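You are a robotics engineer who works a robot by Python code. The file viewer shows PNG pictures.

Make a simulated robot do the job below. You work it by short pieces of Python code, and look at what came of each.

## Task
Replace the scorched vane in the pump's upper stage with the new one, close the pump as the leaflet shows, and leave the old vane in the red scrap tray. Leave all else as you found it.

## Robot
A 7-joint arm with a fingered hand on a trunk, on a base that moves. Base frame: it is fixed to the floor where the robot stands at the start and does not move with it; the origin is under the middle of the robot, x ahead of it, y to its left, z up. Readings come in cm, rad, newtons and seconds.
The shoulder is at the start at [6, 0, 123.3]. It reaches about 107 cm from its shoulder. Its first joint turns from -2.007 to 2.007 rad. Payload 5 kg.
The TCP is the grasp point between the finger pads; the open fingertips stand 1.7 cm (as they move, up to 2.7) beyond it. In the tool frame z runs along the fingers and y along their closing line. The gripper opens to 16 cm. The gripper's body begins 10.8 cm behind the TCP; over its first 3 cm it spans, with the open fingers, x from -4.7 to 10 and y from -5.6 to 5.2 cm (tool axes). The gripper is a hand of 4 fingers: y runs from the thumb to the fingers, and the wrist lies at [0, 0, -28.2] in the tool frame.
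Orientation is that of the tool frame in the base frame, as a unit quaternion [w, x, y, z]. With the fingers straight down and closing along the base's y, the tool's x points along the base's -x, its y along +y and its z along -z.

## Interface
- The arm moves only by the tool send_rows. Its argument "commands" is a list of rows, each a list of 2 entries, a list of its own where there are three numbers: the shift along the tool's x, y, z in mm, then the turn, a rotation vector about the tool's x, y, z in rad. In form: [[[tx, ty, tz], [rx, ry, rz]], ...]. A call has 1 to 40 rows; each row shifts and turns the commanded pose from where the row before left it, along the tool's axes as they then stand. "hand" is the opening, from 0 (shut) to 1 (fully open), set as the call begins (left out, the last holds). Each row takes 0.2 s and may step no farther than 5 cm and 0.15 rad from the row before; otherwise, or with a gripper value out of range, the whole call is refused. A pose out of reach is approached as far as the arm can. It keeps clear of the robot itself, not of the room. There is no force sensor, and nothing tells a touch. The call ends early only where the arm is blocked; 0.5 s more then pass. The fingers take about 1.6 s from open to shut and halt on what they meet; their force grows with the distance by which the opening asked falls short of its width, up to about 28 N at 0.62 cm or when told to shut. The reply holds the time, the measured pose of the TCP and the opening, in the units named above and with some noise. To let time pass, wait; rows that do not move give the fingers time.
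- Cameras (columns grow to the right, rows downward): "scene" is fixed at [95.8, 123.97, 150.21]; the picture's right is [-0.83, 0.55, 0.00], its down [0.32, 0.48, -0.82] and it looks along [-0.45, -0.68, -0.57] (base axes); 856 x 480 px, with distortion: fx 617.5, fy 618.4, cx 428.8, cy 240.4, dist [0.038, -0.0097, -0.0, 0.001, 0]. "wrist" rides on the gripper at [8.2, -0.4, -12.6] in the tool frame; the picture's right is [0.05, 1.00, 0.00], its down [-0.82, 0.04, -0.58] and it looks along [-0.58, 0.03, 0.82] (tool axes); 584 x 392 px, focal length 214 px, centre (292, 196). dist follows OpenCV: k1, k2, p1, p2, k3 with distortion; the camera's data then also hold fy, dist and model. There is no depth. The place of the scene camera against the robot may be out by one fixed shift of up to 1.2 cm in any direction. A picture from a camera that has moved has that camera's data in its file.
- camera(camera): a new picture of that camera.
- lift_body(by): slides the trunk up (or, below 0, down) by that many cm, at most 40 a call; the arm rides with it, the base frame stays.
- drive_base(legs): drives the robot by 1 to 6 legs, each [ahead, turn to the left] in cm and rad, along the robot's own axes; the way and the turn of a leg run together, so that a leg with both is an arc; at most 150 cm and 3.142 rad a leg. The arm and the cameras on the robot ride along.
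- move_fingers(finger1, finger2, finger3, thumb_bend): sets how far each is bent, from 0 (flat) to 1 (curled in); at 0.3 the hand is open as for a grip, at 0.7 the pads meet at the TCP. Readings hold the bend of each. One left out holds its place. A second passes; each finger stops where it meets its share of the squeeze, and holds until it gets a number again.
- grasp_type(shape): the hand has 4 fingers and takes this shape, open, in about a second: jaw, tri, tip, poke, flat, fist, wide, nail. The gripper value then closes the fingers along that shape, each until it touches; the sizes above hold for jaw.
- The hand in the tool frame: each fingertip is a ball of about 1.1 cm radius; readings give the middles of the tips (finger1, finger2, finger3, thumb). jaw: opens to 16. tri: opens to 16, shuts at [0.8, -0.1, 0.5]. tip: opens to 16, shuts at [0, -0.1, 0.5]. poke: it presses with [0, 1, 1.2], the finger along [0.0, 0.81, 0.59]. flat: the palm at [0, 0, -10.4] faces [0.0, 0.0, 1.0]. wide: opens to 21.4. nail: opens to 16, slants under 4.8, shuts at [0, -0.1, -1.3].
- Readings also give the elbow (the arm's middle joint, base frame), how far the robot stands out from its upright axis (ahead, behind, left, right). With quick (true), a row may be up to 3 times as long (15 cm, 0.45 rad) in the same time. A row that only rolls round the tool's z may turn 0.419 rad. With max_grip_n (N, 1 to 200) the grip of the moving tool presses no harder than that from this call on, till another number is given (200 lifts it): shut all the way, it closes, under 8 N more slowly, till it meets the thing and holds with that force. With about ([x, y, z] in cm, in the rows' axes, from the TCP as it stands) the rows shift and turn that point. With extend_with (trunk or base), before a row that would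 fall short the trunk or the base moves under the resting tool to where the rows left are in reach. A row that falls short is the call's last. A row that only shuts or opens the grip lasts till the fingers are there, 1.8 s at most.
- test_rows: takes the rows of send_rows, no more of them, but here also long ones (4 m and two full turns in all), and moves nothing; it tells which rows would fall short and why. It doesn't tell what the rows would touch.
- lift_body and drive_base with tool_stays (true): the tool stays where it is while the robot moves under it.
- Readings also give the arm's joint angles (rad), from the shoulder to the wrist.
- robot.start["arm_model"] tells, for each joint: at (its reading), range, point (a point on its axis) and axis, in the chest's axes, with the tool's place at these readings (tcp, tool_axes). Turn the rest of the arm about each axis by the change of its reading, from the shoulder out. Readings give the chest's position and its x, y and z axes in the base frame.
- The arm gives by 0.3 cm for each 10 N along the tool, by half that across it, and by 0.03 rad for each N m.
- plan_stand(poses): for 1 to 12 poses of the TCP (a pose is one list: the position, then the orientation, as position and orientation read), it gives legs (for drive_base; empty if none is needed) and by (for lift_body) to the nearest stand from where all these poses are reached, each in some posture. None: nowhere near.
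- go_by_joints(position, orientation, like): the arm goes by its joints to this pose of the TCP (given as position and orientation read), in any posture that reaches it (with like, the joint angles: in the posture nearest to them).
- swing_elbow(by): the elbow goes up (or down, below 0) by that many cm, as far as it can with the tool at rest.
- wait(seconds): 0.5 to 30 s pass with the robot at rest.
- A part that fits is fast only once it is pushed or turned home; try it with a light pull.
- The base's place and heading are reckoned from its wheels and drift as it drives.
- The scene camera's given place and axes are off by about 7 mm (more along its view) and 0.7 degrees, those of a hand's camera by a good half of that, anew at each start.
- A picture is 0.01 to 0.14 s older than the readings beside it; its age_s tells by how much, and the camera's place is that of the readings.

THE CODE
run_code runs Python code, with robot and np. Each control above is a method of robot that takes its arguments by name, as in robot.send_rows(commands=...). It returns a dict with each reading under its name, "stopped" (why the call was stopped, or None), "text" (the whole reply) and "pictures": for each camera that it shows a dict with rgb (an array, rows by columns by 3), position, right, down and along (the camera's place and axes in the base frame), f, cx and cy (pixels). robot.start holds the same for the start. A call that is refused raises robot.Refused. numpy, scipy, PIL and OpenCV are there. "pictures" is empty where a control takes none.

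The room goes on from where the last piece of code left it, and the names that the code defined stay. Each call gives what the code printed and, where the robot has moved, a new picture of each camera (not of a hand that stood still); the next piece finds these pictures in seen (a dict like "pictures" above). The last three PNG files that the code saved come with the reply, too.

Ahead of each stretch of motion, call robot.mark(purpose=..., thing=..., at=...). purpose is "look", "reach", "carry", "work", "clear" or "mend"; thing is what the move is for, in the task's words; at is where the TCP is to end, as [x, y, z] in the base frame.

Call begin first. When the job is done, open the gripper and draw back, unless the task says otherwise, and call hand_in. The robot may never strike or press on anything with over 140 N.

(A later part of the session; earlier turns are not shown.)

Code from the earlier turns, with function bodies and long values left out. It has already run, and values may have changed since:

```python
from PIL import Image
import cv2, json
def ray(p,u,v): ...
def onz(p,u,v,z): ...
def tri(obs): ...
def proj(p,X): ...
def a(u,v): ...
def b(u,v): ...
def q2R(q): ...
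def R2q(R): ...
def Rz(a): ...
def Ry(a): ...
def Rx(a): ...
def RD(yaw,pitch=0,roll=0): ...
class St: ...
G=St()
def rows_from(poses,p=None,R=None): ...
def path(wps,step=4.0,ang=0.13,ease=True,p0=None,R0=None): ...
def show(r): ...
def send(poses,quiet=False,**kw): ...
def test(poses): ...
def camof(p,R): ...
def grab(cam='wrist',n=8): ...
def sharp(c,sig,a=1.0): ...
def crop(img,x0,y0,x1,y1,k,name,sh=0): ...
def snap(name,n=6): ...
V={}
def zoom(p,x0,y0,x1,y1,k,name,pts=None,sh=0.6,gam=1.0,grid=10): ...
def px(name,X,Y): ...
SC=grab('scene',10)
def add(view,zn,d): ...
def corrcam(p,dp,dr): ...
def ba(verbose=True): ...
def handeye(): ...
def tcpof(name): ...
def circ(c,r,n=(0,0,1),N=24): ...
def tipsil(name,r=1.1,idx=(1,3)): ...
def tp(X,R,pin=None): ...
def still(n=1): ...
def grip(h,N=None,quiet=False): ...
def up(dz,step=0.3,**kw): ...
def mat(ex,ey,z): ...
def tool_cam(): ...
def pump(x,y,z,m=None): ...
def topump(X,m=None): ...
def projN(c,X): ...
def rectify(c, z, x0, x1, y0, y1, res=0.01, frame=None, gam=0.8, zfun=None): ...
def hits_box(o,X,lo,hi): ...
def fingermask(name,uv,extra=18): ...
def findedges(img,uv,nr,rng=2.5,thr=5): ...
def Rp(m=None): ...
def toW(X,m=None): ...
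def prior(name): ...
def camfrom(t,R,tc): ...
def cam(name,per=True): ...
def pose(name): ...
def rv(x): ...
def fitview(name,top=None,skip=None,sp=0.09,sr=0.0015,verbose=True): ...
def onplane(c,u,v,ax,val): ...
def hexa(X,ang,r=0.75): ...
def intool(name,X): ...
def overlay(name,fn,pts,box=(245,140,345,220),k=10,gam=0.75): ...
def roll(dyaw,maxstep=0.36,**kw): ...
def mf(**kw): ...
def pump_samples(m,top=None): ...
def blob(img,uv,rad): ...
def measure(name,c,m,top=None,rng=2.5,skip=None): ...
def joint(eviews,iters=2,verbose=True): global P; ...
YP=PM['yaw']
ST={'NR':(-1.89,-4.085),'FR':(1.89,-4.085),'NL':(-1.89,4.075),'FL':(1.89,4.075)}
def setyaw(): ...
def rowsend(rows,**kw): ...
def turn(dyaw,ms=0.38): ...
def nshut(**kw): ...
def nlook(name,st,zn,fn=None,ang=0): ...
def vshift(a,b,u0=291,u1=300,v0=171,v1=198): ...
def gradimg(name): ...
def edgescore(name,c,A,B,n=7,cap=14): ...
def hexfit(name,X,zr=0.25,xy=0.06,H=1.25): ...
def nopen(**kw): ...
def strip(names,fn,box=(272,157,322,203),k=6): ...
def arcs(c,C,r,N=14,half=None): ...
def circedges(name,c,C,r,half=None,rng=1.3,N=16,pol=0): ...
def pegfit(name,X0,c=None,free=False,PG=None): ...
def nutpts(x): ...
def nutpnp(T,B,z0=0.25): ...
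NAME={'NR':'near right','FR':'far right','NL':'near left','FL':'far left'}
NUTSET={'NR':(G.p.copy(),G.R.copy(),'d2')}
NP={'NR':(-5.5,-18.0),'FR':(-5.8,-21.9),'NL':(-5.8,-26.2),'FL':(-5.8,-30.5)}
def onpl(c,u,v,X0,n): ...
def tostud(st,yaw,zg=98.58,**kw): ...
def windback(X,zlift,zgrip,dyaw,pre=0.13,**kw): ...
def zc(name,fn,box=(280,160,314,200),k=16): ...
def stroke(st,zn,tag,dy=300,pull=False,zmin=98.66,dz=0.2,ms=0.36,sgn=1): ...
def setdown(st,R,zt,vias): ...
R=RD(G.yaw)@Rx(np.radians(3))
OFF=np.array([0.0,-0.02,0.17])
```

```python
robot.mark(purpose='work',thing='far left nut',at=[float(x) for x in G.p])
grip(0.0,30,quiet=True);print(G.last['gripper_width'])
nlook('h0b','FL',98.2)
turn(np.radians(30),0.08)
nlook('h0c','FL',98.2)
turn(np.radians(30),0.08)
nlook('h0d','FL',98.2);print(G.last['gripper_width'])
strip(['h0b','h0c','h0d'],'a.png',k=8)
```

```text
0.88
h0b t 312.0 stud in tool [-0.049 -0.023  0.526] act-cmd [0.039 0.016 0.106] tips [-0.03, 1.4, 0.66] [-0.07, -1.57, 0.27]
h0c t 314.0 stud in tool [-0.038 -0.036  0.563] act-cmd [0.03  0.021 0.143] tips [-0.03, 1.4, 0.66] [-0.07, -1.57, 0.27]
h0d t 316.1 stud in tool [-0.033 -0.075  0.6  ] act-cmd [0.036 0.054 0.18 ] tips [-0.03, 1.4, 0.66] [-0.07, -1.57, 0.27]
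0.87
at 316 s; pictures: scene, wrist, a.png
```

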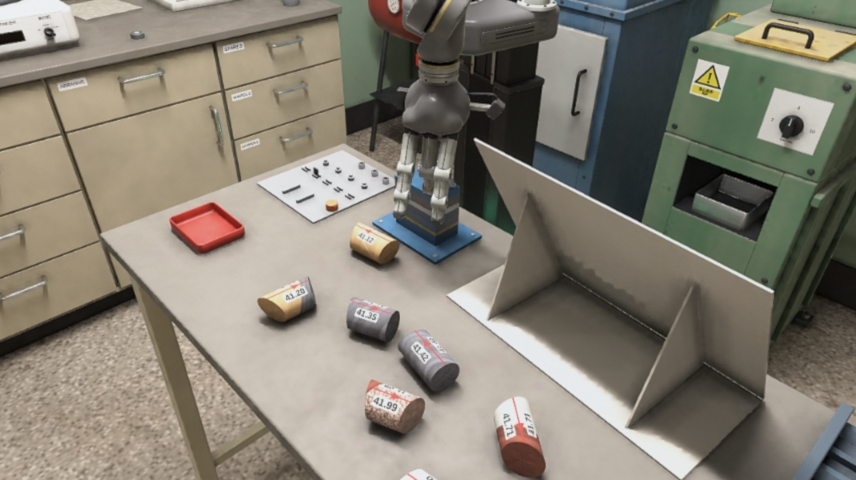

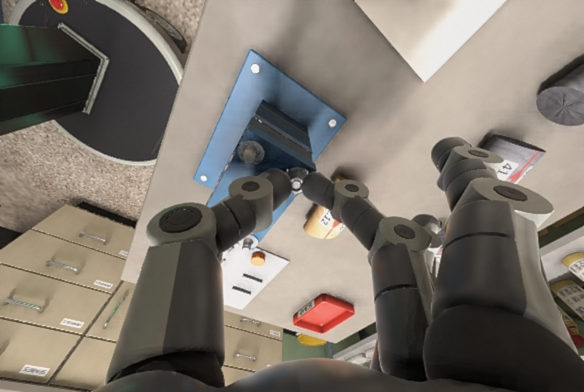

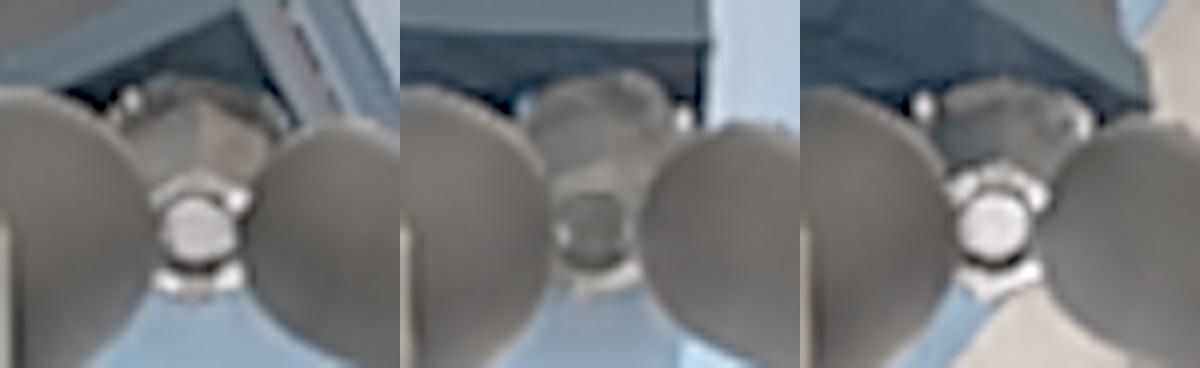

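```python
def nopen(**kw): return mf(finger1=0,finger3=0,finger2=0.645,thumb_bend=0.645)
OFF=np.array([0.0,-0.04,0.17])
zn=98.22;names=[]
def windback(X,zlift,zgrip,dyaw,pre=0.13,**kw):
    sg=np.sign(dyaw);p0=G.p.copy();R0=G.R.copy();hi=np.array([X[0],X[1],zlift]);lo=np.array([X[0],X[1],zgrip])
    A=[((p0+hi)/2,Rz(sg*pre*0.5)@R0),(hi,Rz(sg*pre*1.5)@R0)]
    rest=dyaw-sg*pre*3;n=int(np.ceil(abs(rest)/0.41));R1=Rz(sg*pre*1.5+rest)@R0
    B=[((hi+lo)/2,Rz(sg*pre)@R1),(lo,Rz(sg*pre*1.5)@R1)]
    rows=rows_from(A)+[[[0,0,0],[0,0,-rest/n]]]*n+rows_from(B,hi,R1)
    G.yaw+=dyaw
    if 'hand' not in kw: kw.setdefault('max_grip_n',10)
    return rowsend(rows,**kw)
for i in (1,2,3):
    zn,sh=stroke('FL',zn,'h%d'%i,180,ms=0.25 if i==1 else 0.36);names+=['h%da'%i,'h%db'%i]
strip(names,'a.png')
```

```text
h1a t 320.0 stud in tool [ 0.037 -0.149  0.535] act-cmd [-0.141 -0.111  0.094] tips [0.0, 2.13, 0.58] [-0.08, -2.36, 0.37]
  hex [ 4.153 -3.    98.37   0.    -0.06 ] zn 98.22
h1b t 324.6 stud in tool [-0.042 -0.089  0.661] act-cmd [0.04  0.049 0.284] tips [-0.05, 1.26, 0.66] [-0.02, -1.49, 0.53]
h2a t 328.4 stud in tool [ 0.057 -0.009  0.413] act-cmd [-0.044 -0.006  0.036] tips [-0.09, 2.22, 0.54] [0.01, -2.56, 0.38]
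  hex [ 4.106  0.    98.382  0.    -0.06 ] zn 98.28
h2b t 332.1 stud in tool [ 0.057 -0.06   0.539] act-cmd [ 0.08  -0.043  0.224] tips [-0.04, 1.55, 1.03] [0.02, -1.44, 0.62]
h3a t 336.1 stud in tool [-0.039 -0.013  0.478] act-cmd [ 0.013 -0.083  0.162] tips [0.0, 2.34, 0.46] [-0.01, -2.45, 0.41]
  hex [ 4.084  0.    98.345  0.    -0.06 ] zn 98.34
h3b t 340.0 stud in tool [ 0.09  -0.109  0.338] act-cmd [ 0.141 -0.037  0.085] tips [0.0, 1.57, 1.0] [0.06, -1.59, 0.32]
at 340 s; pictures: scene, wrist, a.png
```

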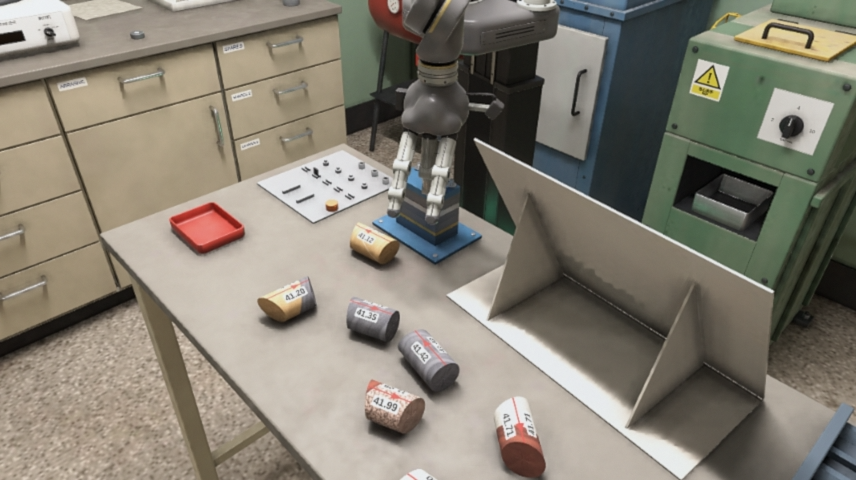

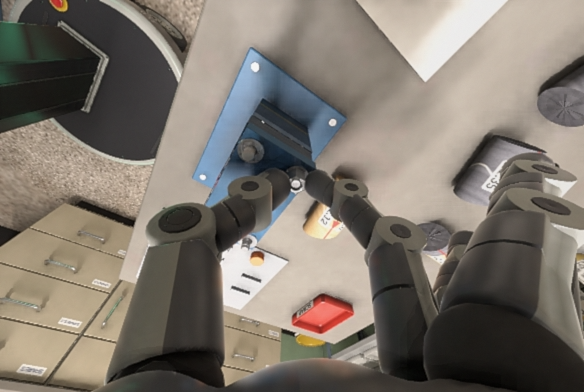

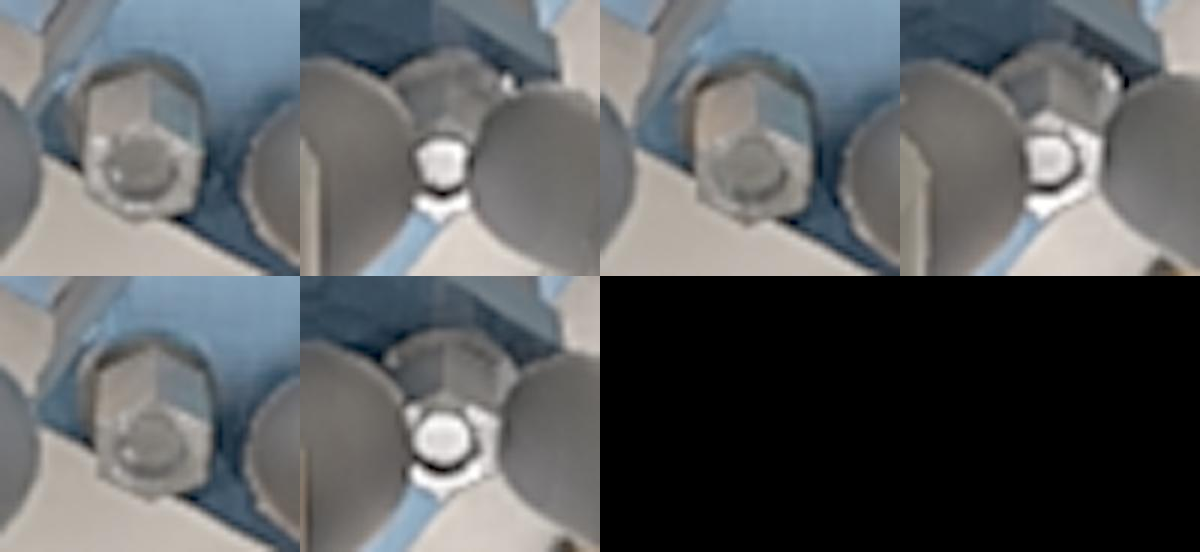

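```python
def stroke2(st,zn,tag,dy=180,zmin=98.73,dz=0.22,ms=0.33,sgn=1,N=20,pull=False):
    X=pump(*ST[st],0)-OFF
    nopen()
    windback(X,max(100.0,zn+0.9),max(zmin,zn+dz),-np.radians(dy)*sgn)
    nlook(tag+'a',st,zn);h=hexfit(tag+'a',pump(*ST[st],zn));print('  hex',h,'zn',round(zn,2))
    d=intool(tag+'a',pump(*ST[st],zn))
    if np.hypot(d[0],d[1])>0.35: raise RuntimeError('off centre')
    grip(0.0,N,quiet=True);w=G.last['gripper_width']
    mf(finger1=0,finger3=0)
    turn(np.radians(dy)*sgn,ms)
    zn+=0.125*dy/360*sgn;sh=None
    nlook(tag+'b',st,zn);print('  width',w)
    if pull:
        up(0.35,0.35,quiet=True)
        nlook(tag+'c',st,zn);sh=vshift(tag+'b',tag+'c');print('  shift',sh,'zn',zn)
    return zn,sh
zn=98.28;names=['h3a']
for i in (4,5,6):
    zn,sh=stroke2('FL',zn,'h%d'%i);names+=['h%da'%i,'h%db'%i]
strip(names,'a.png')
```

```text
h4a t 344.0 stud in tool [ 0.02  -0.172  0.661] act-cmd [-0.147 -0.144  0.209] tips [-0.04, 2.27, 0.66] [0.0, -2.37, 0.37]
  hex [ 4.187  0.    98.23  -0.06   0.   ] zn 98.28
h4b t 348.4 stud in tool [-0.064 -0.03   0.593] act-cmd [-0.019  0.03   0.205] tips [-0.04, 1.61, 0.62] [-0.02, -1.72, 0.47]
  width 1.08
h5a t 352.0 stud in tool [-0.018 -0.115  0.559] act-cmd [-0.077 -0.136  0.17 ] tips [-0.06, 2.26, 0.7] [-0.02, -2.53, 0.32]
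  hex [ 4.149  3.    98.243 -0.06   0.   ] zn 98.34
h5b t 356.1 stud in tool [-0.056 -0.088  0.492] act-cmd [0.03  0.059 0.167] tips [-0.04, 1.52, 0.73] [0.09, -1.81, 0.5]
  width 0.99
h6a t 359.7 stud in tool [-0.058 -0.     0.588] act-cmd [ 0.038 -0.091  0.262] tips [0.01, 2.22, 0.71] [0.04, -2.54, 0.37]
  hex [ 4.285  3.    98.355  0.    -0.06 ] zn 98.41
h6b t 363.8 stud in tool [-0.075 -0.016  0.431] act-cmd [-0.037  0.029  0.168] tips [-0.06, 1.59, 0.6] [-0.06, -1.58, 0.57]
  width 0.88
at 364 s; pictures: scene, wrist, a.png
```

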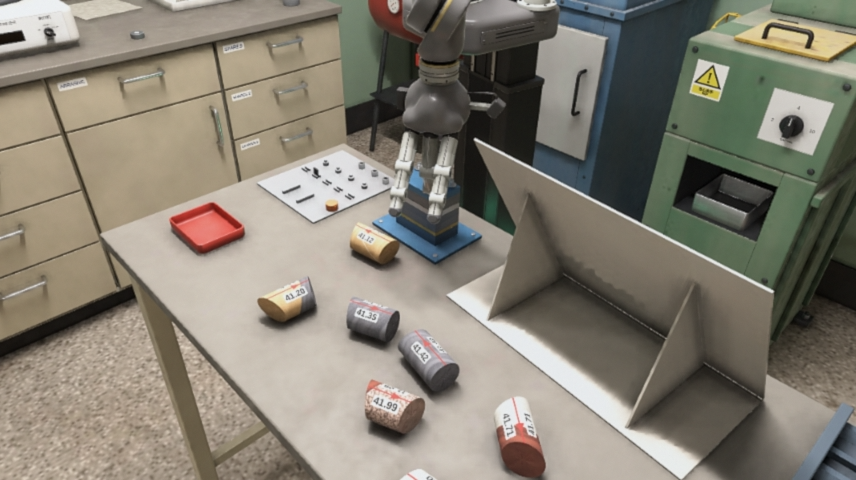

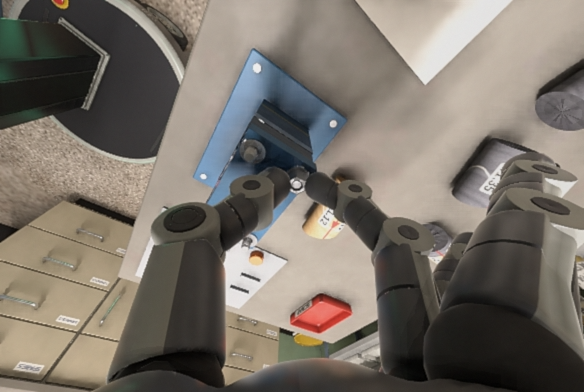

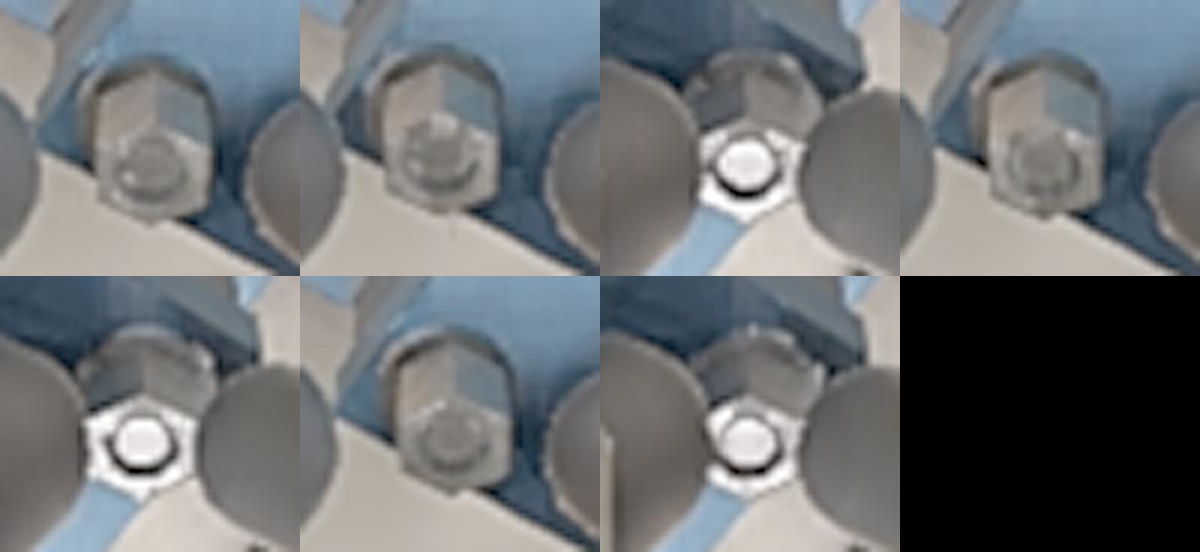

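```python
robot.mark(purpose='mend',thing='far left nut',at=[float(x) for x in G.p])
X=pump(*ST['FL'],0)-np.array([0.02,0.02,0])
y1=YP-np.radians(100);p0=G.p.copy();pn=np.array([X[0],X[1],98.42]);y0=G.yaw
send([(p0+(pn-p0)*max(0,i-2)/4,RD(y0+(y1-y0)*i/6)) for i in range(1,7)],quiet=True,hand=0.125) if False else None
grip(0.125,quiet=True)
send([(p0+(pn-p0)*max(0,i-2)/4,RD(y0+(y1-y0)*i/6)) for i in range(1,7)],quiet=True);G.yaw=y1
nlook('h7a','FL',98.2);print(hexfit('h7a',pump(*ST['FL'],98.22),0.15))
send(still(8),hand=0.0,max_grip_n=30,quiet=True);print(G.last['gripper_width'],G.last['fingertips'])
nlook('h7b','FL',98.2)
strip(['h7a','h7b'],'a.png',k=10)
```

```text
h7a t 366.7 stud in tool [-0.024 -0.027  0.486] act-cmd [0.047 0.044 0.266] tips [0.06, 2.02, 0.64] [0.07, -2.2, 0.45]
[ 4.607  6.    98.12   0.    -0.06 ]
0.95 [[3.0, 9.74, 0.37], [-0.03, 1.41, 0.6], [-2.98, 9.46, 0.45], [0.07, -1.59, 0.31]]
h7b t 369.2 stud in tool [-0.031  0.009  0.413] act-cmd [0.011 0.051 0.193] tips [-0.03, 1.41, 0.6] [0.07, -1.59, 0.31]
at 369 s; pictures: scene, wrist, a.png
```

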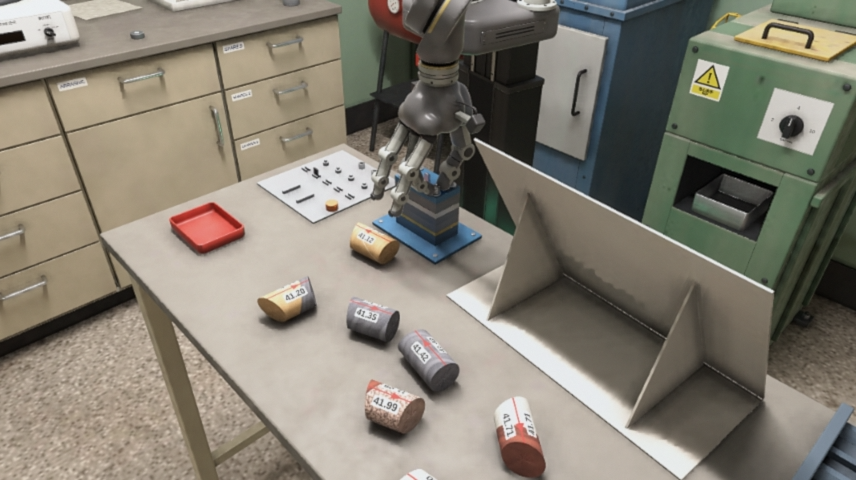

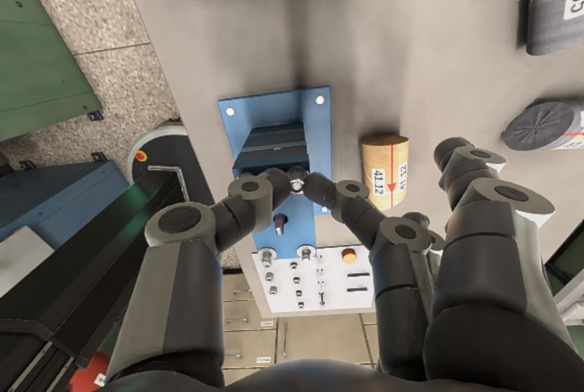

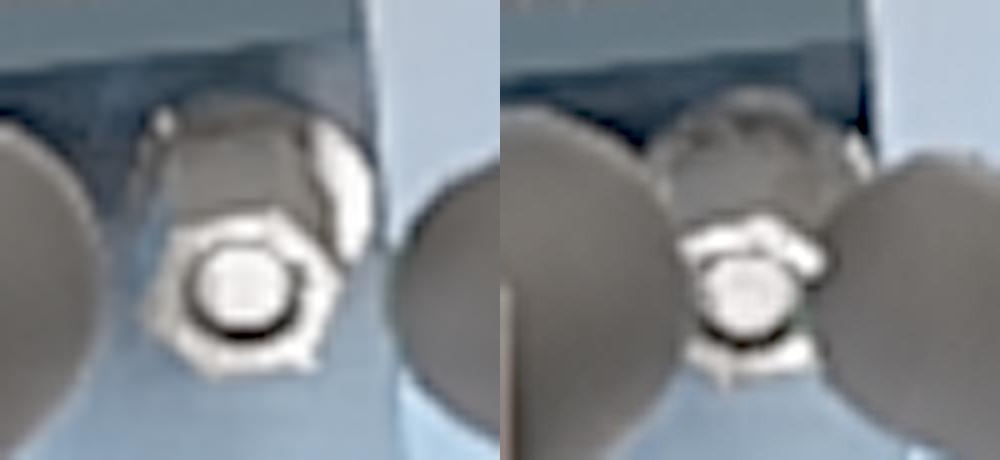

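```python
robot.mark(purpose='work',thing='far left nut',at=[float(x) for x in G.p])
names=['h7b']
for i in range(3):
    turn(np.radians(20),0.08);nlook('h7%d'%i,'FL',98.2);names.append('h7%d'%i)
strip(names,'a.png',box=(282,160,312,200),k=10)
```

```text
h70 t 370.7 stud in tool [-0.058  0.004  0.429] act-cmd [-0.005  0.073  0.208] tips [-0.03, 1.41, 0.6] [0.07, -1.59, 0.31]
h71 t 372.1 stud in tool [-0.067 -0.015  0.453] act-cmd [-0.013  0.08   0.233] tips [-0.03, 1.41, 0.6] [0.07, -1.59, 0.31]
h72 t 373.6 stud in tool [-0.053 -0.01   0.41 ] act-cmd [-0.022  0.053  0.19 ] tips [-0.03, 1.41, 0.6] [0.07, -1.59, 0.31]
at 374 s; pictures: scene, wrist, a.png
```

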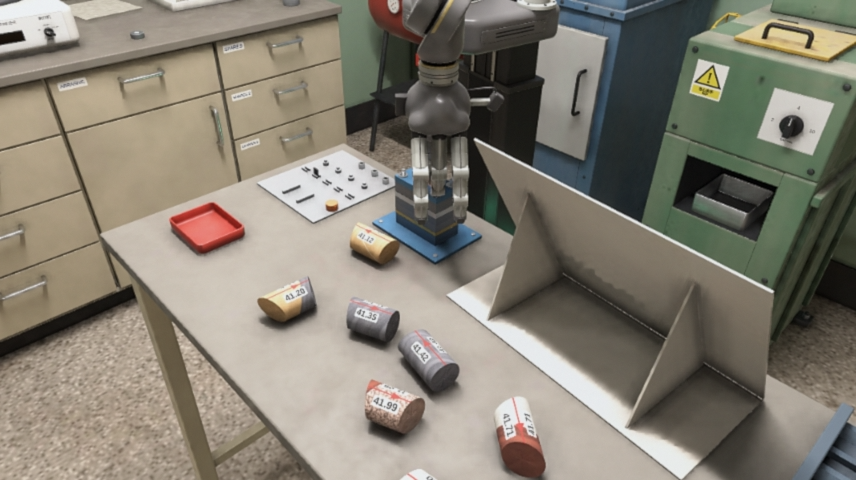

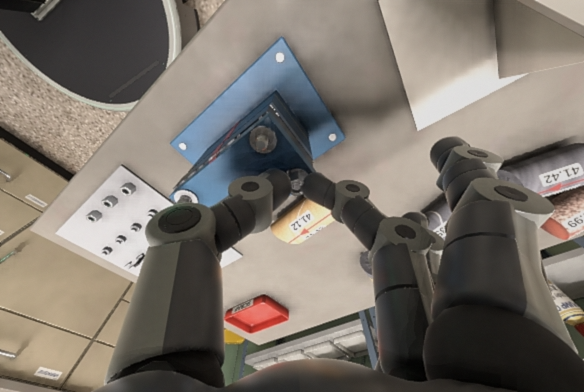

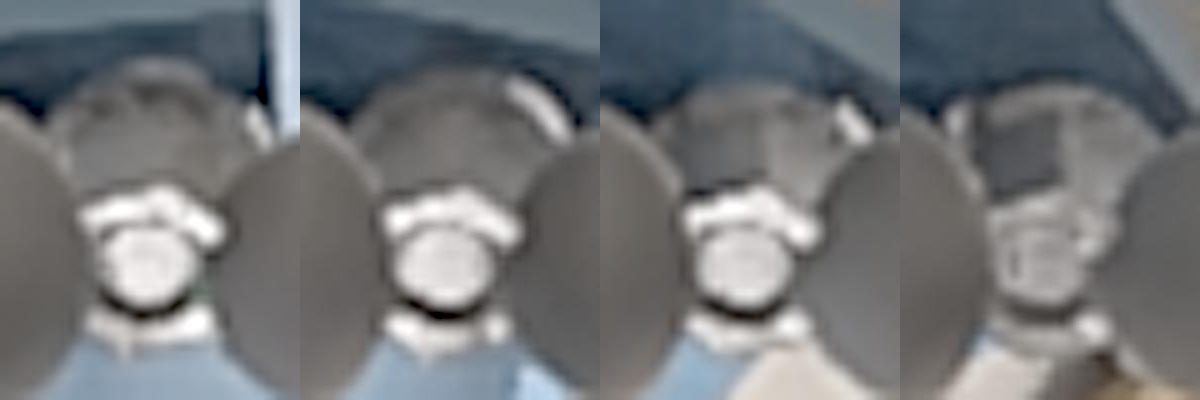

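```python
def tile(names,fn,box=(284,174,308,198),k=12,gam=1.0):
    ims=[]
    for n in names:
        x0,y0,x1,y1=box;c=cv2.resize(V[n]['rgbf'][y0:y1,x0:x1],None,fx=k,fy=k,interpolation=cv2.INTER_CUBIC)
        c=(255*(np.clip(c,0,255)/255)**gam).astype(np.uint8);cv2.putText(c,n,(5,18),0,0.6,(255,255,0),2);ims.append(c)
    while len(ims)%4: ims.append(ims[0]*0)
    Image.fromarray(np.vstack([np.hstack(ims[i:i+4]) for i in range(0,len(ims),4)])).save(fn)
tile(['h0a','h0d','h1b','h3b','h4b','h6b','h7a','h71','g0a','g1f','g3b','g4b'],'a.png')
```

```text
at 374 s; pictures: a.png
```

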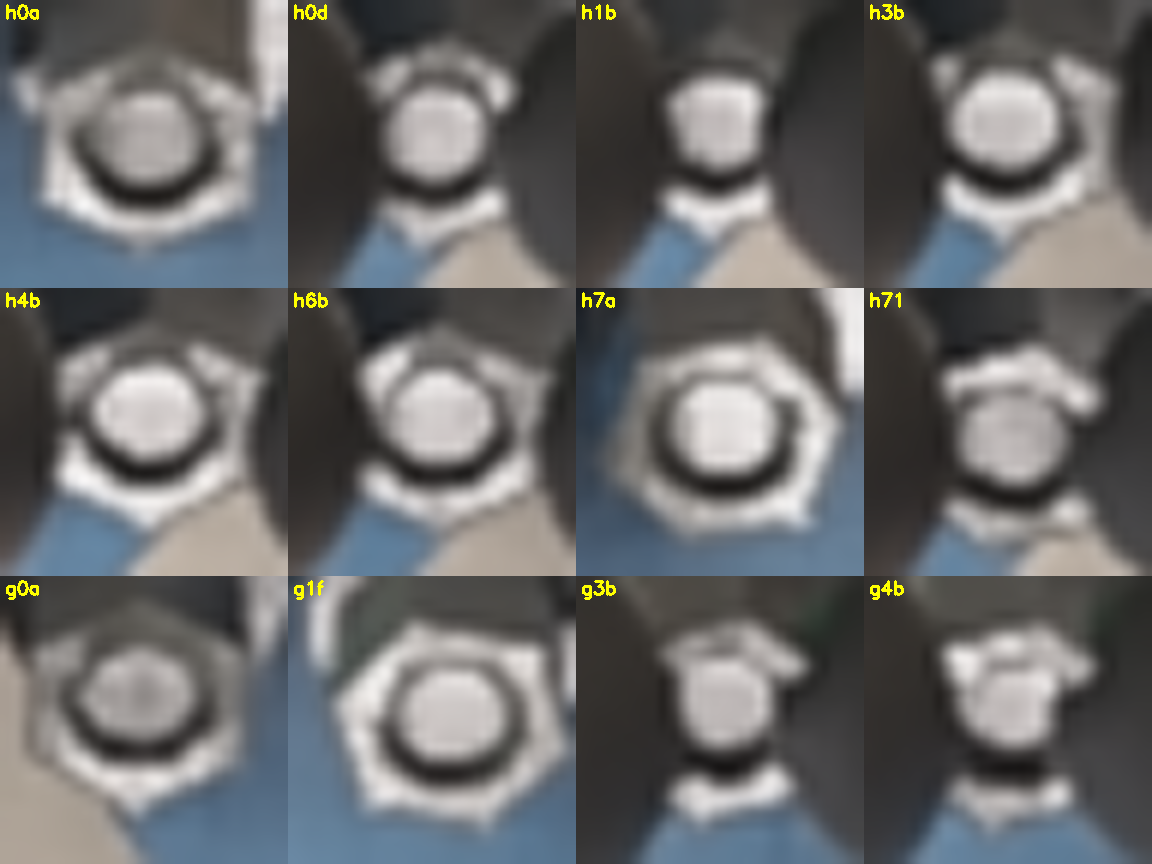

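```python
assert max(G.last['fingertips'][0][1],G.last['fingertips'][2][1])<9.8
turn(np.radians(60),0.15);nlook('h73','FL',98.25)
turn(np.radians(60),0.2);nlook('h74','FL',98.25)
print(G.last['joint angles'])
tile(['h73','h74'],'a.png',box=(280,164,312,198),k=9,gam=0.7)
```

```text
h73 t 375.5 stud in tool [-0.062  0.043  0.376] act-cmd [-0.012 -0.052  0.205] tips [-0.03, 1.41, 0.6] [0.07, -1.59, 0.31]
h74 t 377.3 stud in tool [-0.059 -0.08   0.37 ] act-cmd [-0.058 -0.043  0.2  ] tips [-0.03, 1.41, 0.6] [0.07, -1.59, 0.31]
[-0.449, 0.93, 0.738, 1.438, -1.007, 1.213, -2.157]
at 377 s; pictures: scene, wrist, a.png
```

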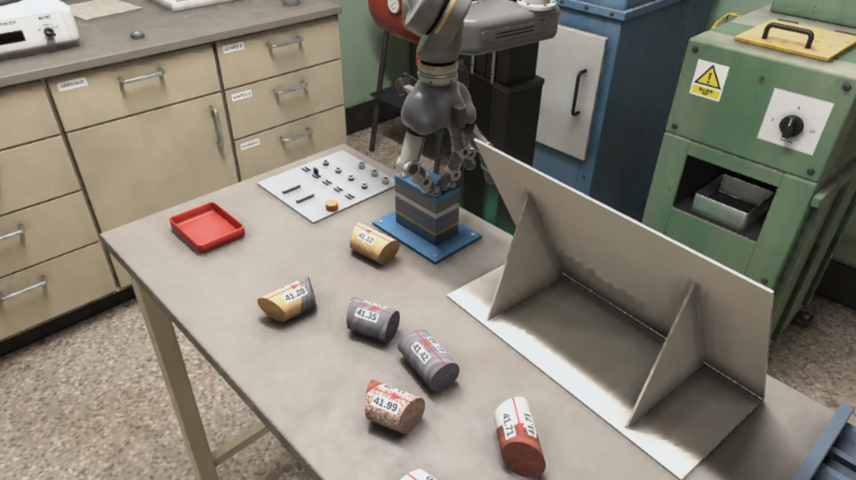

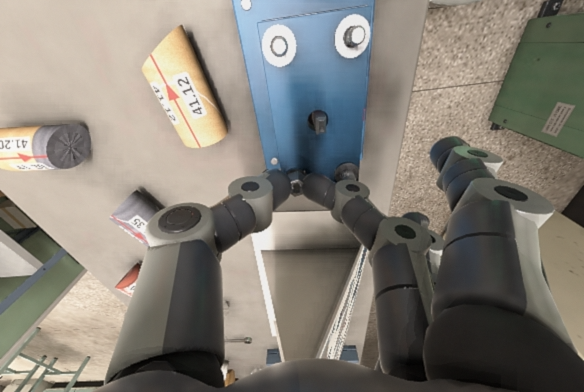

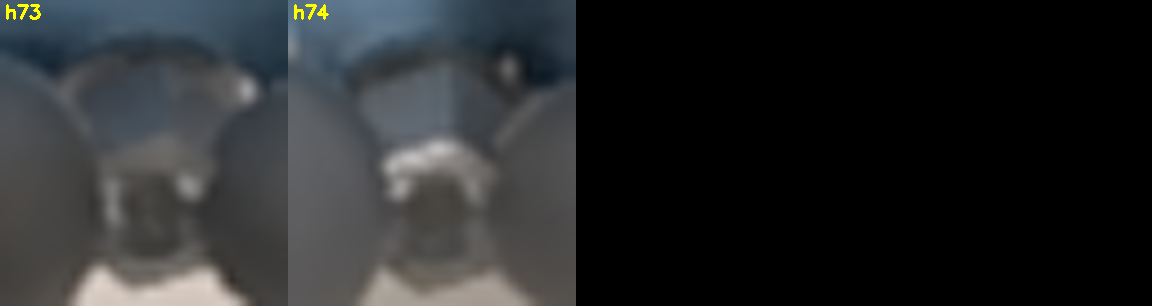

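```python
def stroke3(st,zn,tag,y0,y1,zmin=98.66,dz=0.22,ms=0.3,N=20,pull=False,lift=100.0,nwait=7):
    X=pump(*ST[st],0)-OFF
    mf(finger2=0.645,thumb_bend=0.645)
    assert max(G.last['fingertips'][0][1],G.last['fingertips'][2][1])<9.9
    windback(X,max(lift,zn+0.9),max(zmin,zn+dz),YP+np.radians(y0)-G.yaw)
    nlook(tag+'a',st,zn);h=hexfit(tag+'a',pump(*ST[st],zn));print('  hex',h,'zn',round(zn,2))
    d=intool(tag+'a',pump(*ST[st],zn))
    if np.hypot(d[0],d[1])>0.35: raise RuntimeError('off centre')
    send(still(nwait),hand=0.0,max_grip_n=N,quiet=True);ft=G.last['fingertips'];print('  width',G.last['gripper_width'],ft[0][1],ft[2][1])
    assert max(ft[0][1],ft[2][1])<11.3
    turn(np.radians(y1-y0),ms)
    zn+=0.125*(y1-y0)/360;sh=None
    nlook(tag+'b',st,zn)
    if pull:
        up(0.35,0.35,quiet=True)
        nlook(tag+'c',st,zn);sh=vshift(tag+'b',tag+'c');print('  shift',sh,'zn',zn)
    return zn,sh
zn=98.28;names=[]
for i in (8,9):
    zn,sh=stroke3('FL',zn,'h%d'%i,-160,80);names+=['h%da'%i,'h%db'%i]
strip(names,'a.png')
```

```text
h8a t 381.8 stud in tool [-0.13  -0.024  0.491] act-cmd [0.126 0.003 0.111] tips [-0.04, 2.29, 0.65] [-0.03, -2.53, 0.39]
  hex [ 3.946 15.    98.43   0.     0.06 ] zn 98.28
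  width 1.05 10.7 10.63
h8b t 387.0 stud in tool [-0.105 -0.083  0.539] act-cmd [-0.079 -0.146  0.242] tips [0.08, 1.4, 0.47] [0.07, -1.65, 0.28]
h9a t 391.3 stud in tool [-0.07   0.047  0.52 ] act-cmd [0.036 0.036 0.224] tips [0.02, 2.31, 0.63] [-0.02, -2.56, 0.43]
  hex [ 4.095 18.    98.463  0.     0.   ] zn 98.36
  width 0.99 10.44 10.27
h9b t 396.6 stud in tool [-0.081 -0.055  0.454] act-cmd [-0.052 -0.125  0.24 ] tips [0.0, 1.4, 0.63] [0.08, -1.47, 0.37]
at 397 s; pictures: scene, wrist, a.png
```

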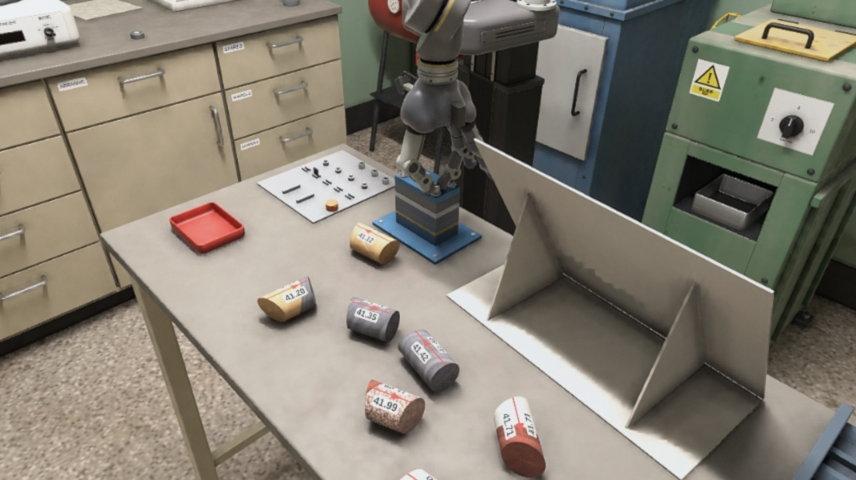

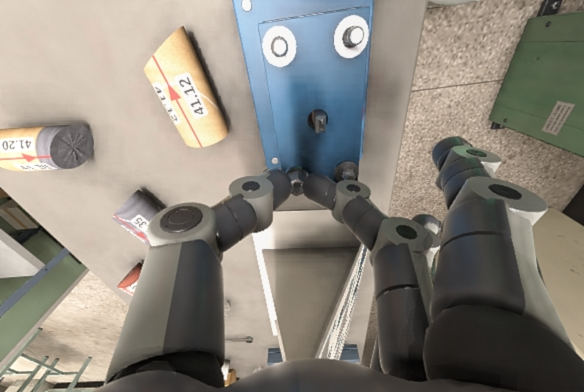

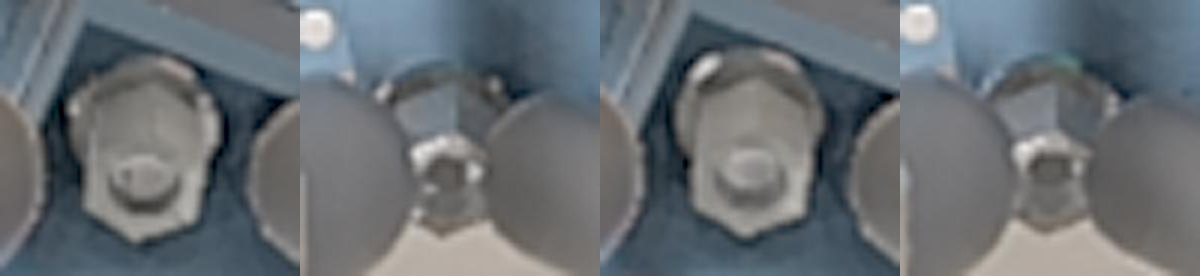

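```python
names=[]
for i in range(10,16):
    zn,sh=stroke3('FL',zn,'h%d'%i,-160,80,pull=i>=13,N=14,ms=0.34);names+=['h%da'%i]+(['h%db'%i,'h%dc'%i] if i>=13 else [])
    if sh is not None and (sh[1]>-0.9 or sh[0]<0.6): break
strip(names,'a.png')
```

```text
Traceback (most recent call last):
  File "code80", line 4, in <module>
    zn,sh=stroke3('FL',zn,'h%d'%i,-160,80,pull=i>=13,N=14,ms=0.34);names+=['h%da'%i]+(['h%db'%i,'h%dc'%i] if i>=13 else [])
          ~~~~~~~^^^^^^^^^^^^^^^^^^^^^^^^^^^^^^^^^^^^^^^^^^^^^^^^^
  File "code79", line 5, in stroke3
    assert max(G.last['fingertips'][0][1],G.last['fingertips'][2][1])<9.9
           ^^^^^^^^^^^^^^^^^^^^^^^^^^^^^^^^^^^^^^^^^^^^^^^^^^^^^^^^^^^^^^
AssertionError
at 398 s; pictures: scene, wrist
```

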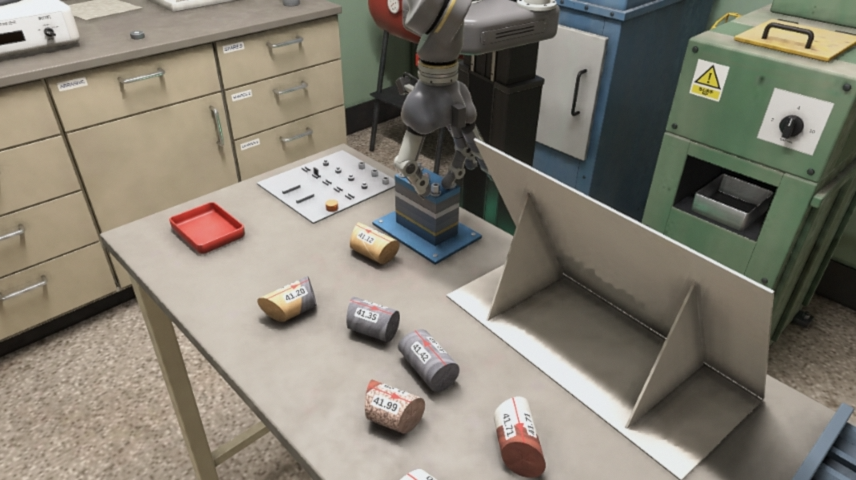

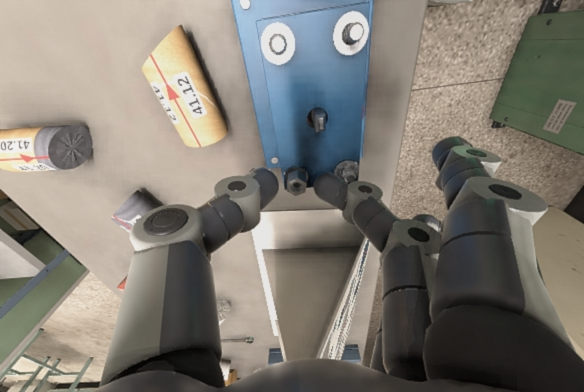

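```python
print(G.last['fingertips'],G.last['bend'])
for n in('h74','h8a','h8b','h9a','h9b'): print(n,V[n]['r']['fingertips'][0],V[n]['r']['fingertips'][2],V[n]['r']['bend'])
```

```text
[[2.98, 9.52, 0.41], [-0.01, 2.37, 0.6], [-2.96, 10.25, 0.21], [0.0, -2.51, 0.49]] [0.25, 0.64, 0.19, 0.64]
h74 [2.97, 9.43, 0.4] [-2.98, 9.46, 0.45] [0.27, 0.69, 0.27, 0.67]
h8a [2.97, 9.43, 0.4] [-2.98, 9.46, 0.45] [0.27, 0.64, 0.27, 0.63]
h8b [2.99, 9.58, 0.44] [-2.95, 9.48, 0.36] [0.26, 0.69, 0.27, 0.67]
h9a [2.98, 9.37, 0.53] [-2.95, 9.48, 0.36] [0.27, 0.64, 0.27, 0.64]
h9b [2.98, 9.52, 0.41] [-2.96, 10.25, 0.21] [0.25, 0.68, 0.19, 0.68]
at 398 s; pictures: none, as the robot has not moved
```

```python
def sparein():
    ft=G.last['fingertips']
    if max(ft[0][1],ft[2][1])>9.9: mf(finger1=0.28,finger3=0.28)
def stroke3(st,zn,tag,y0,y1,zmin=98.66,dz=0.22,ms=0.3,N=20,pull=False,lift=100.0,nwait=9,opened=False):
    X=pump(*ST[st],0)-OFF
    if opened: sparein()
    else: mf(finger2=0.645,thumb_bend=0.645,finger1=0.28,finger3=0.28)
    assert max(G.last['fingertips'][0][1],G.last['fingertips'][2][1])<9.9
    windback(X,max(lift,zn+0.9),max(zmin,zn+dz),YP+np.radians(y0)-G.yaw)
    nlook(tag+'a',st,zn);h=hexfit(tag+'a',pump(*ST[st],zn));print('  hex',h,'zn',round(zn,2))
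    d=intool(tag+'a',pump(*ST[st],zn))
    if np.hypot(d[0],d[1])>0.35: raise RuntimeError('off centre')
    send(still(nwait),hand=0.0,max_grip_n=N,quiet=True);ft=G.last['fingertips'];print('  width',G.last['gripper_width'],ft[0][1],ft[2][1])
    sparein()
    turn(np.radians(y1-y0),ms)
    zn+=0.125*(y1-y0)/360;sh=None
    nlook(tag+'b',st,zn)
    if pull:
        up(0.35,0.35,quiet=True)
        nlook(tag+'c',st,zn);sh=vshift(tag+'b',tag+'c');print('  shift',sh,'zn',zn)
    return zn,sh
names=[]
for i in range(10,16):
    zn,sh=stroke3('FL',zn,'h%d'%i,-160,80,pull=i>=13,N=14,ms=0.34,opened=i==10);names+=['h%da'%i]+(['h%db'%i,'h%dc'%i] if i>=13 else [])
    if sh is not None and (sh[1]>-0.9 or sh[0]<0.6): break
strip(names,'a.png')
```

```text
Traceback (most recent call last):
  File "code82", line 25, in <module>
    zn,sh=stroke3('FL',zn,'h%d'%i,-160,80,pull=i>=13,N=14,ms=0.34,opened=i==10);names+=['h%da'%i]+(['h%db'%i,'h%dc'%i] if i>=13 else [])
          ~~~~~~~^^^^^^^^^^^^^^^^^^^^^^^^^^^^^^^^^^^^^^^^^^^^^^^^^^^^^^^^^^^^^^
  File "code82", line 9, in stroke3
    assert max(G.last['fingertips'][0][1],G.last['fingertips'][2][1])<9.9
           ^^^^^^^^^^^^^^^^^^^^^^^^^^^^^^^^^^^^^^^^^^^^^^^^^^^^^^^^^^^^^^
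AssertionError
at 399 s; pictures: scene, wrist
```

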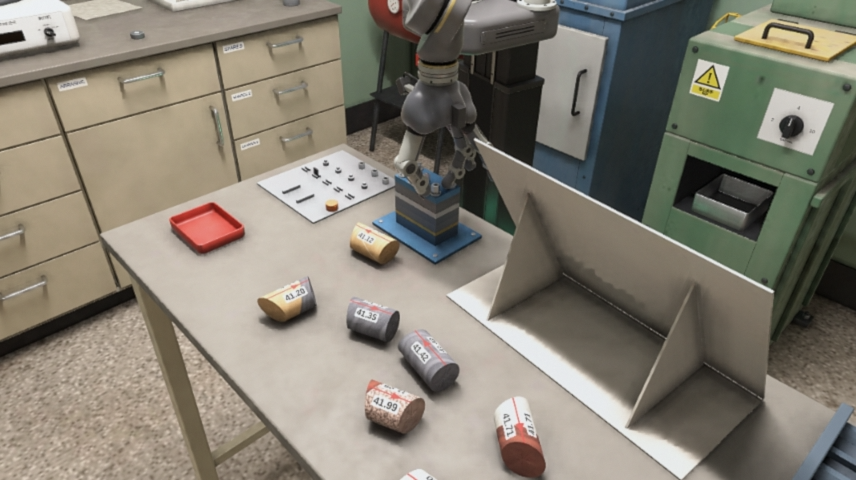

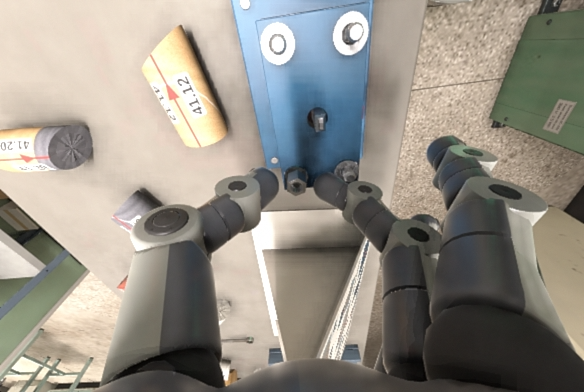

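```python
print(G.last['text'])
t,R=G.p+OFF,G.R
for f in G.last['fingertips']: print(t+R@np.array(f))
S2=grab('scene',8);zoom(S2,400,90,520,210,8,'a.png',[tuple(proj(cam('S'),t+R@np.array(f))) for f in G.last['fingertips']],gam=0.7)
print(np.abs(S2['rgbf'][130:300,500:780]-SC['rgbf'][130:300,500:780]).mean())
```

```text
t: 398.8
position: [44.9, 50.73, 98.74]
orientation: [0.0, 0.709, -0.705, -0.003]
gripper_width: 10.7
shape: fingers
bend: [0.28, 0.64, 0.22, 0.64]
fingertips: [[3.01, 9.33, 0.44], [-0.01, 2.37, 0.6], [-2.97, 10.11, 0.25], [0.0, -2.51, 0.49]]
joint angles: [-0.449, 0.932, 0.74, 1.433, -1.007, 1.22, -2.152]
elbow: [34.56, 16.67, 144.18]
trunk travel left (down, up): [-84.2, 14.8]
robot x, y, heading: [-0.18, -0.11, 0.004]
stands out: [52.9, 30.2, 57.0, 34.5]
chest position: [-0.1, 0.1, 123.29]
chest axes: [[1.0, 0.0, -0.0001], [0.0, 1.0, -0.0002], [0.0001, 0.0002, 1.0]]
[35.701 47.566 98.39 ]
[42.656 50.598 98.23 ]
[34.912 53.545 98.58 ]
[47.536 50.595 98.34 ]
0.9997385
at 399 s; pictures: a.png
```

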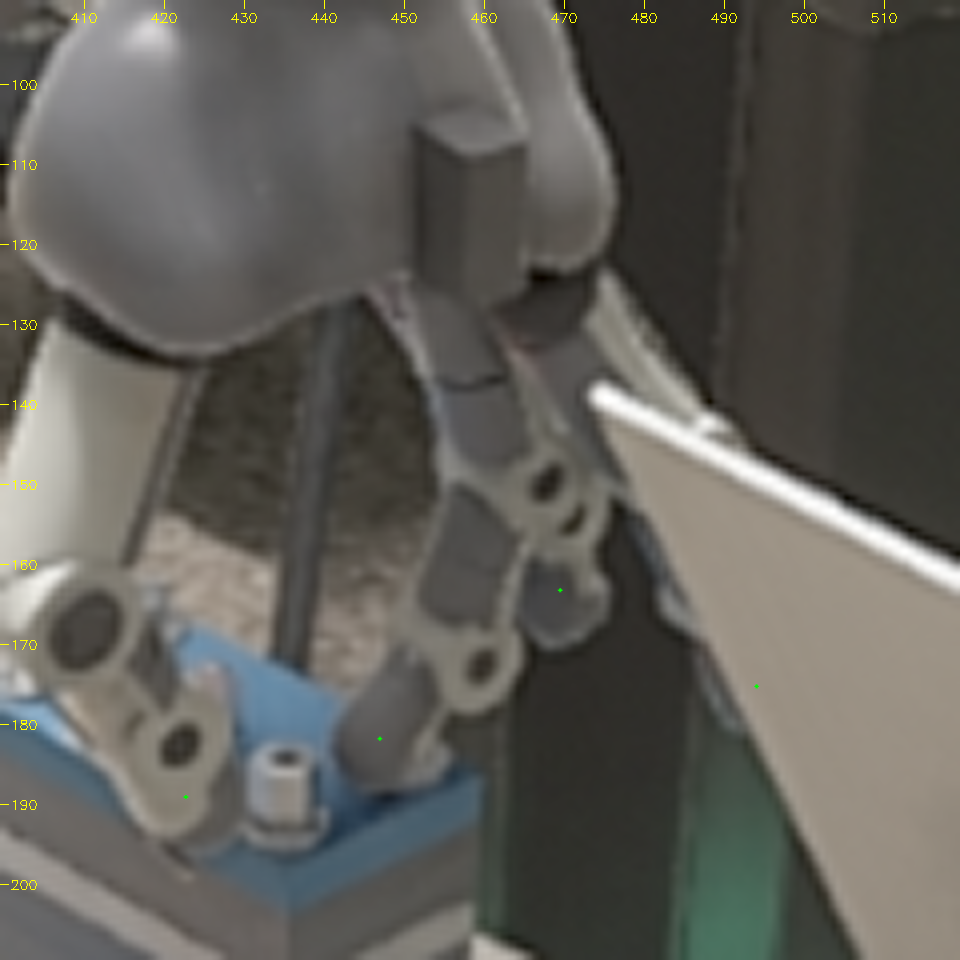

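```python
def sparein():
    ft=G.last['fingertips']
    if max(ft[0][1],ft[2][1])>10.3: mf(finger1=0.28,finger3=0.28)
    ft=G.last['fingertips'];assert max(ft[0][1],ft[2][1])<10.35
def stroke3(st,zn,tag,y0,y1,zmin=98.66,dz=0.22,ms=0.3,N=20,pull=False,lift=100.0,nwait=9,opened=False):
    X=pump(*ST[st],0)-OFF
    if not opened: mf(finger2=0.645,thumb_bend=0.645)
    sparein()
    windback(X,max(lift,zn+0.9),max(zmin,zn+dz),YP+np.radians(y0)-G.yaw,max_grip_n=N)
    nlook(tag+'a',st,zn);h=hexfit(tag+'a',pump(*ST[st],zn));print('  hex',h,'zn',round(zn,2))
    d=intool(tag+'a',pump(*ST[st],zn))
    if np.hypot(d[0],d[1])>0.35: raise RuntimeError('off centre')
    send(still(nwait),hand=0.0,max_grip_n=N,quiet=True);ft=G.last['fingertips'];print('  width',G.last['gripper_width'],ft[0][1],ft[2][1])
    sparein()
    turn(np.radians(y1-y0),ms)
    zn+=0.125*(y1-y0)/360;sh=None
    nlook(tag+'b',st,zn)
    if pull:
        up(0.35,0.35,quiet=True)
        nlook(tag+'c',st,zn);sh=vshift(tag+'b',tag+'c');print('  shift',sh,'zn',zn)
    return zn,sh
names=[]
for i in range(10,16):
    zn,sh=stroke3('FL',zn,'h%d'%i,-160,80,pull=i>=13,N=18,ms=0.34,opened=i==10);names+=['h%da'%i]+(['h%db'%i,'h%dc'%i] if i>=13 else [])
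    if sh is not None and (sh[1]>-0.9 or sh[0]<0.6): break
strip(names,'a.png')
```

```text
h10a t 402.1 stud in tool [0.075 0.055 0.267] act-cmd [-0.092 -0.031  0.047] tips [-0.01, 2.37, 0.6] [0.0, -2.51, 0.49]
  hex [ 4.075 18.    98.597  0.     0.06 ] zn 98.45
  width 0.94 9.55 9.51
h10b t 407.8 stud in tool [ 0.009 -0.052  0.182] act-cmd [-0.053 -0.031  0.046] tips [0.02, 1.44, 0.59] [-0.03, -1.64, 0.4]
h11a t 412.7 stud in tool [-0.07  -0.054  0.4  ] act-cmd [ 0.089 -0.052  0.18 ] tips [0.0, 2.26, 0.59] [0.04, -2.46, 0.35]
  hex [ 4.253 21.    98.68   0.     0.06 ] zn 98.53
  width 1.03 9.55 9.93
h11b t 418.2 stud in tool [-0.086 -0.164  0.353] act-cmd [-0.164 -0.13   0.216] tips [0.02, 1.24, 0.54] [-0.03, -1.71, 0.29]
h12a t 422.5 stud in tool [ 0.025 -0.018  0.324] act-cmd [-0.012 -0.068  0.104] tips [-0.04, 2.22, 0.58] [0.07, -2.5, 0.43]
  hex [ 4.087 18.    98.763  0.     0.06 ] zn 98.61
  width 1.06 10.18 9.56
h12b t 428.0 stud in tool [-0.028 -0.044  0.335] act-cmd [-0.045 -0.07   0.198] tips [0.0, 1.48, 0.56] [0.01, -1.6, 0.26]
h13a t 432.4 stud in tool [-0.035  0.045  0.347] act-cmd [0.009 0.015 0.127] tips [0.01, 2.24, 0.63] [0.07, -2.52, 0.33]
  hex [ 3.988 27.    98.697  0.     0.   ] zn 98.7
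  width 0.98 10.36 10.21
h13b t 438.4 stud in tool [-0.074 -0.141  0.317] act-cmd [-0.141 -0.116  0.18 ] tips [0.0, 1.35, 0.55] [0.05, -1.67, 0.29]
h13c t 438.9 stud in tool [-0.078 -0.122  0.633] act-cmd [-0.123 -0.121  0.146] tips [0.0, 1.35, 0.55] [0.05, -1.67, 0.29]
  shift [ 0.96 -0.1   0.  ] zn 98.77999999999997
at 439 s; pictures: scene, wrist, a.png
```

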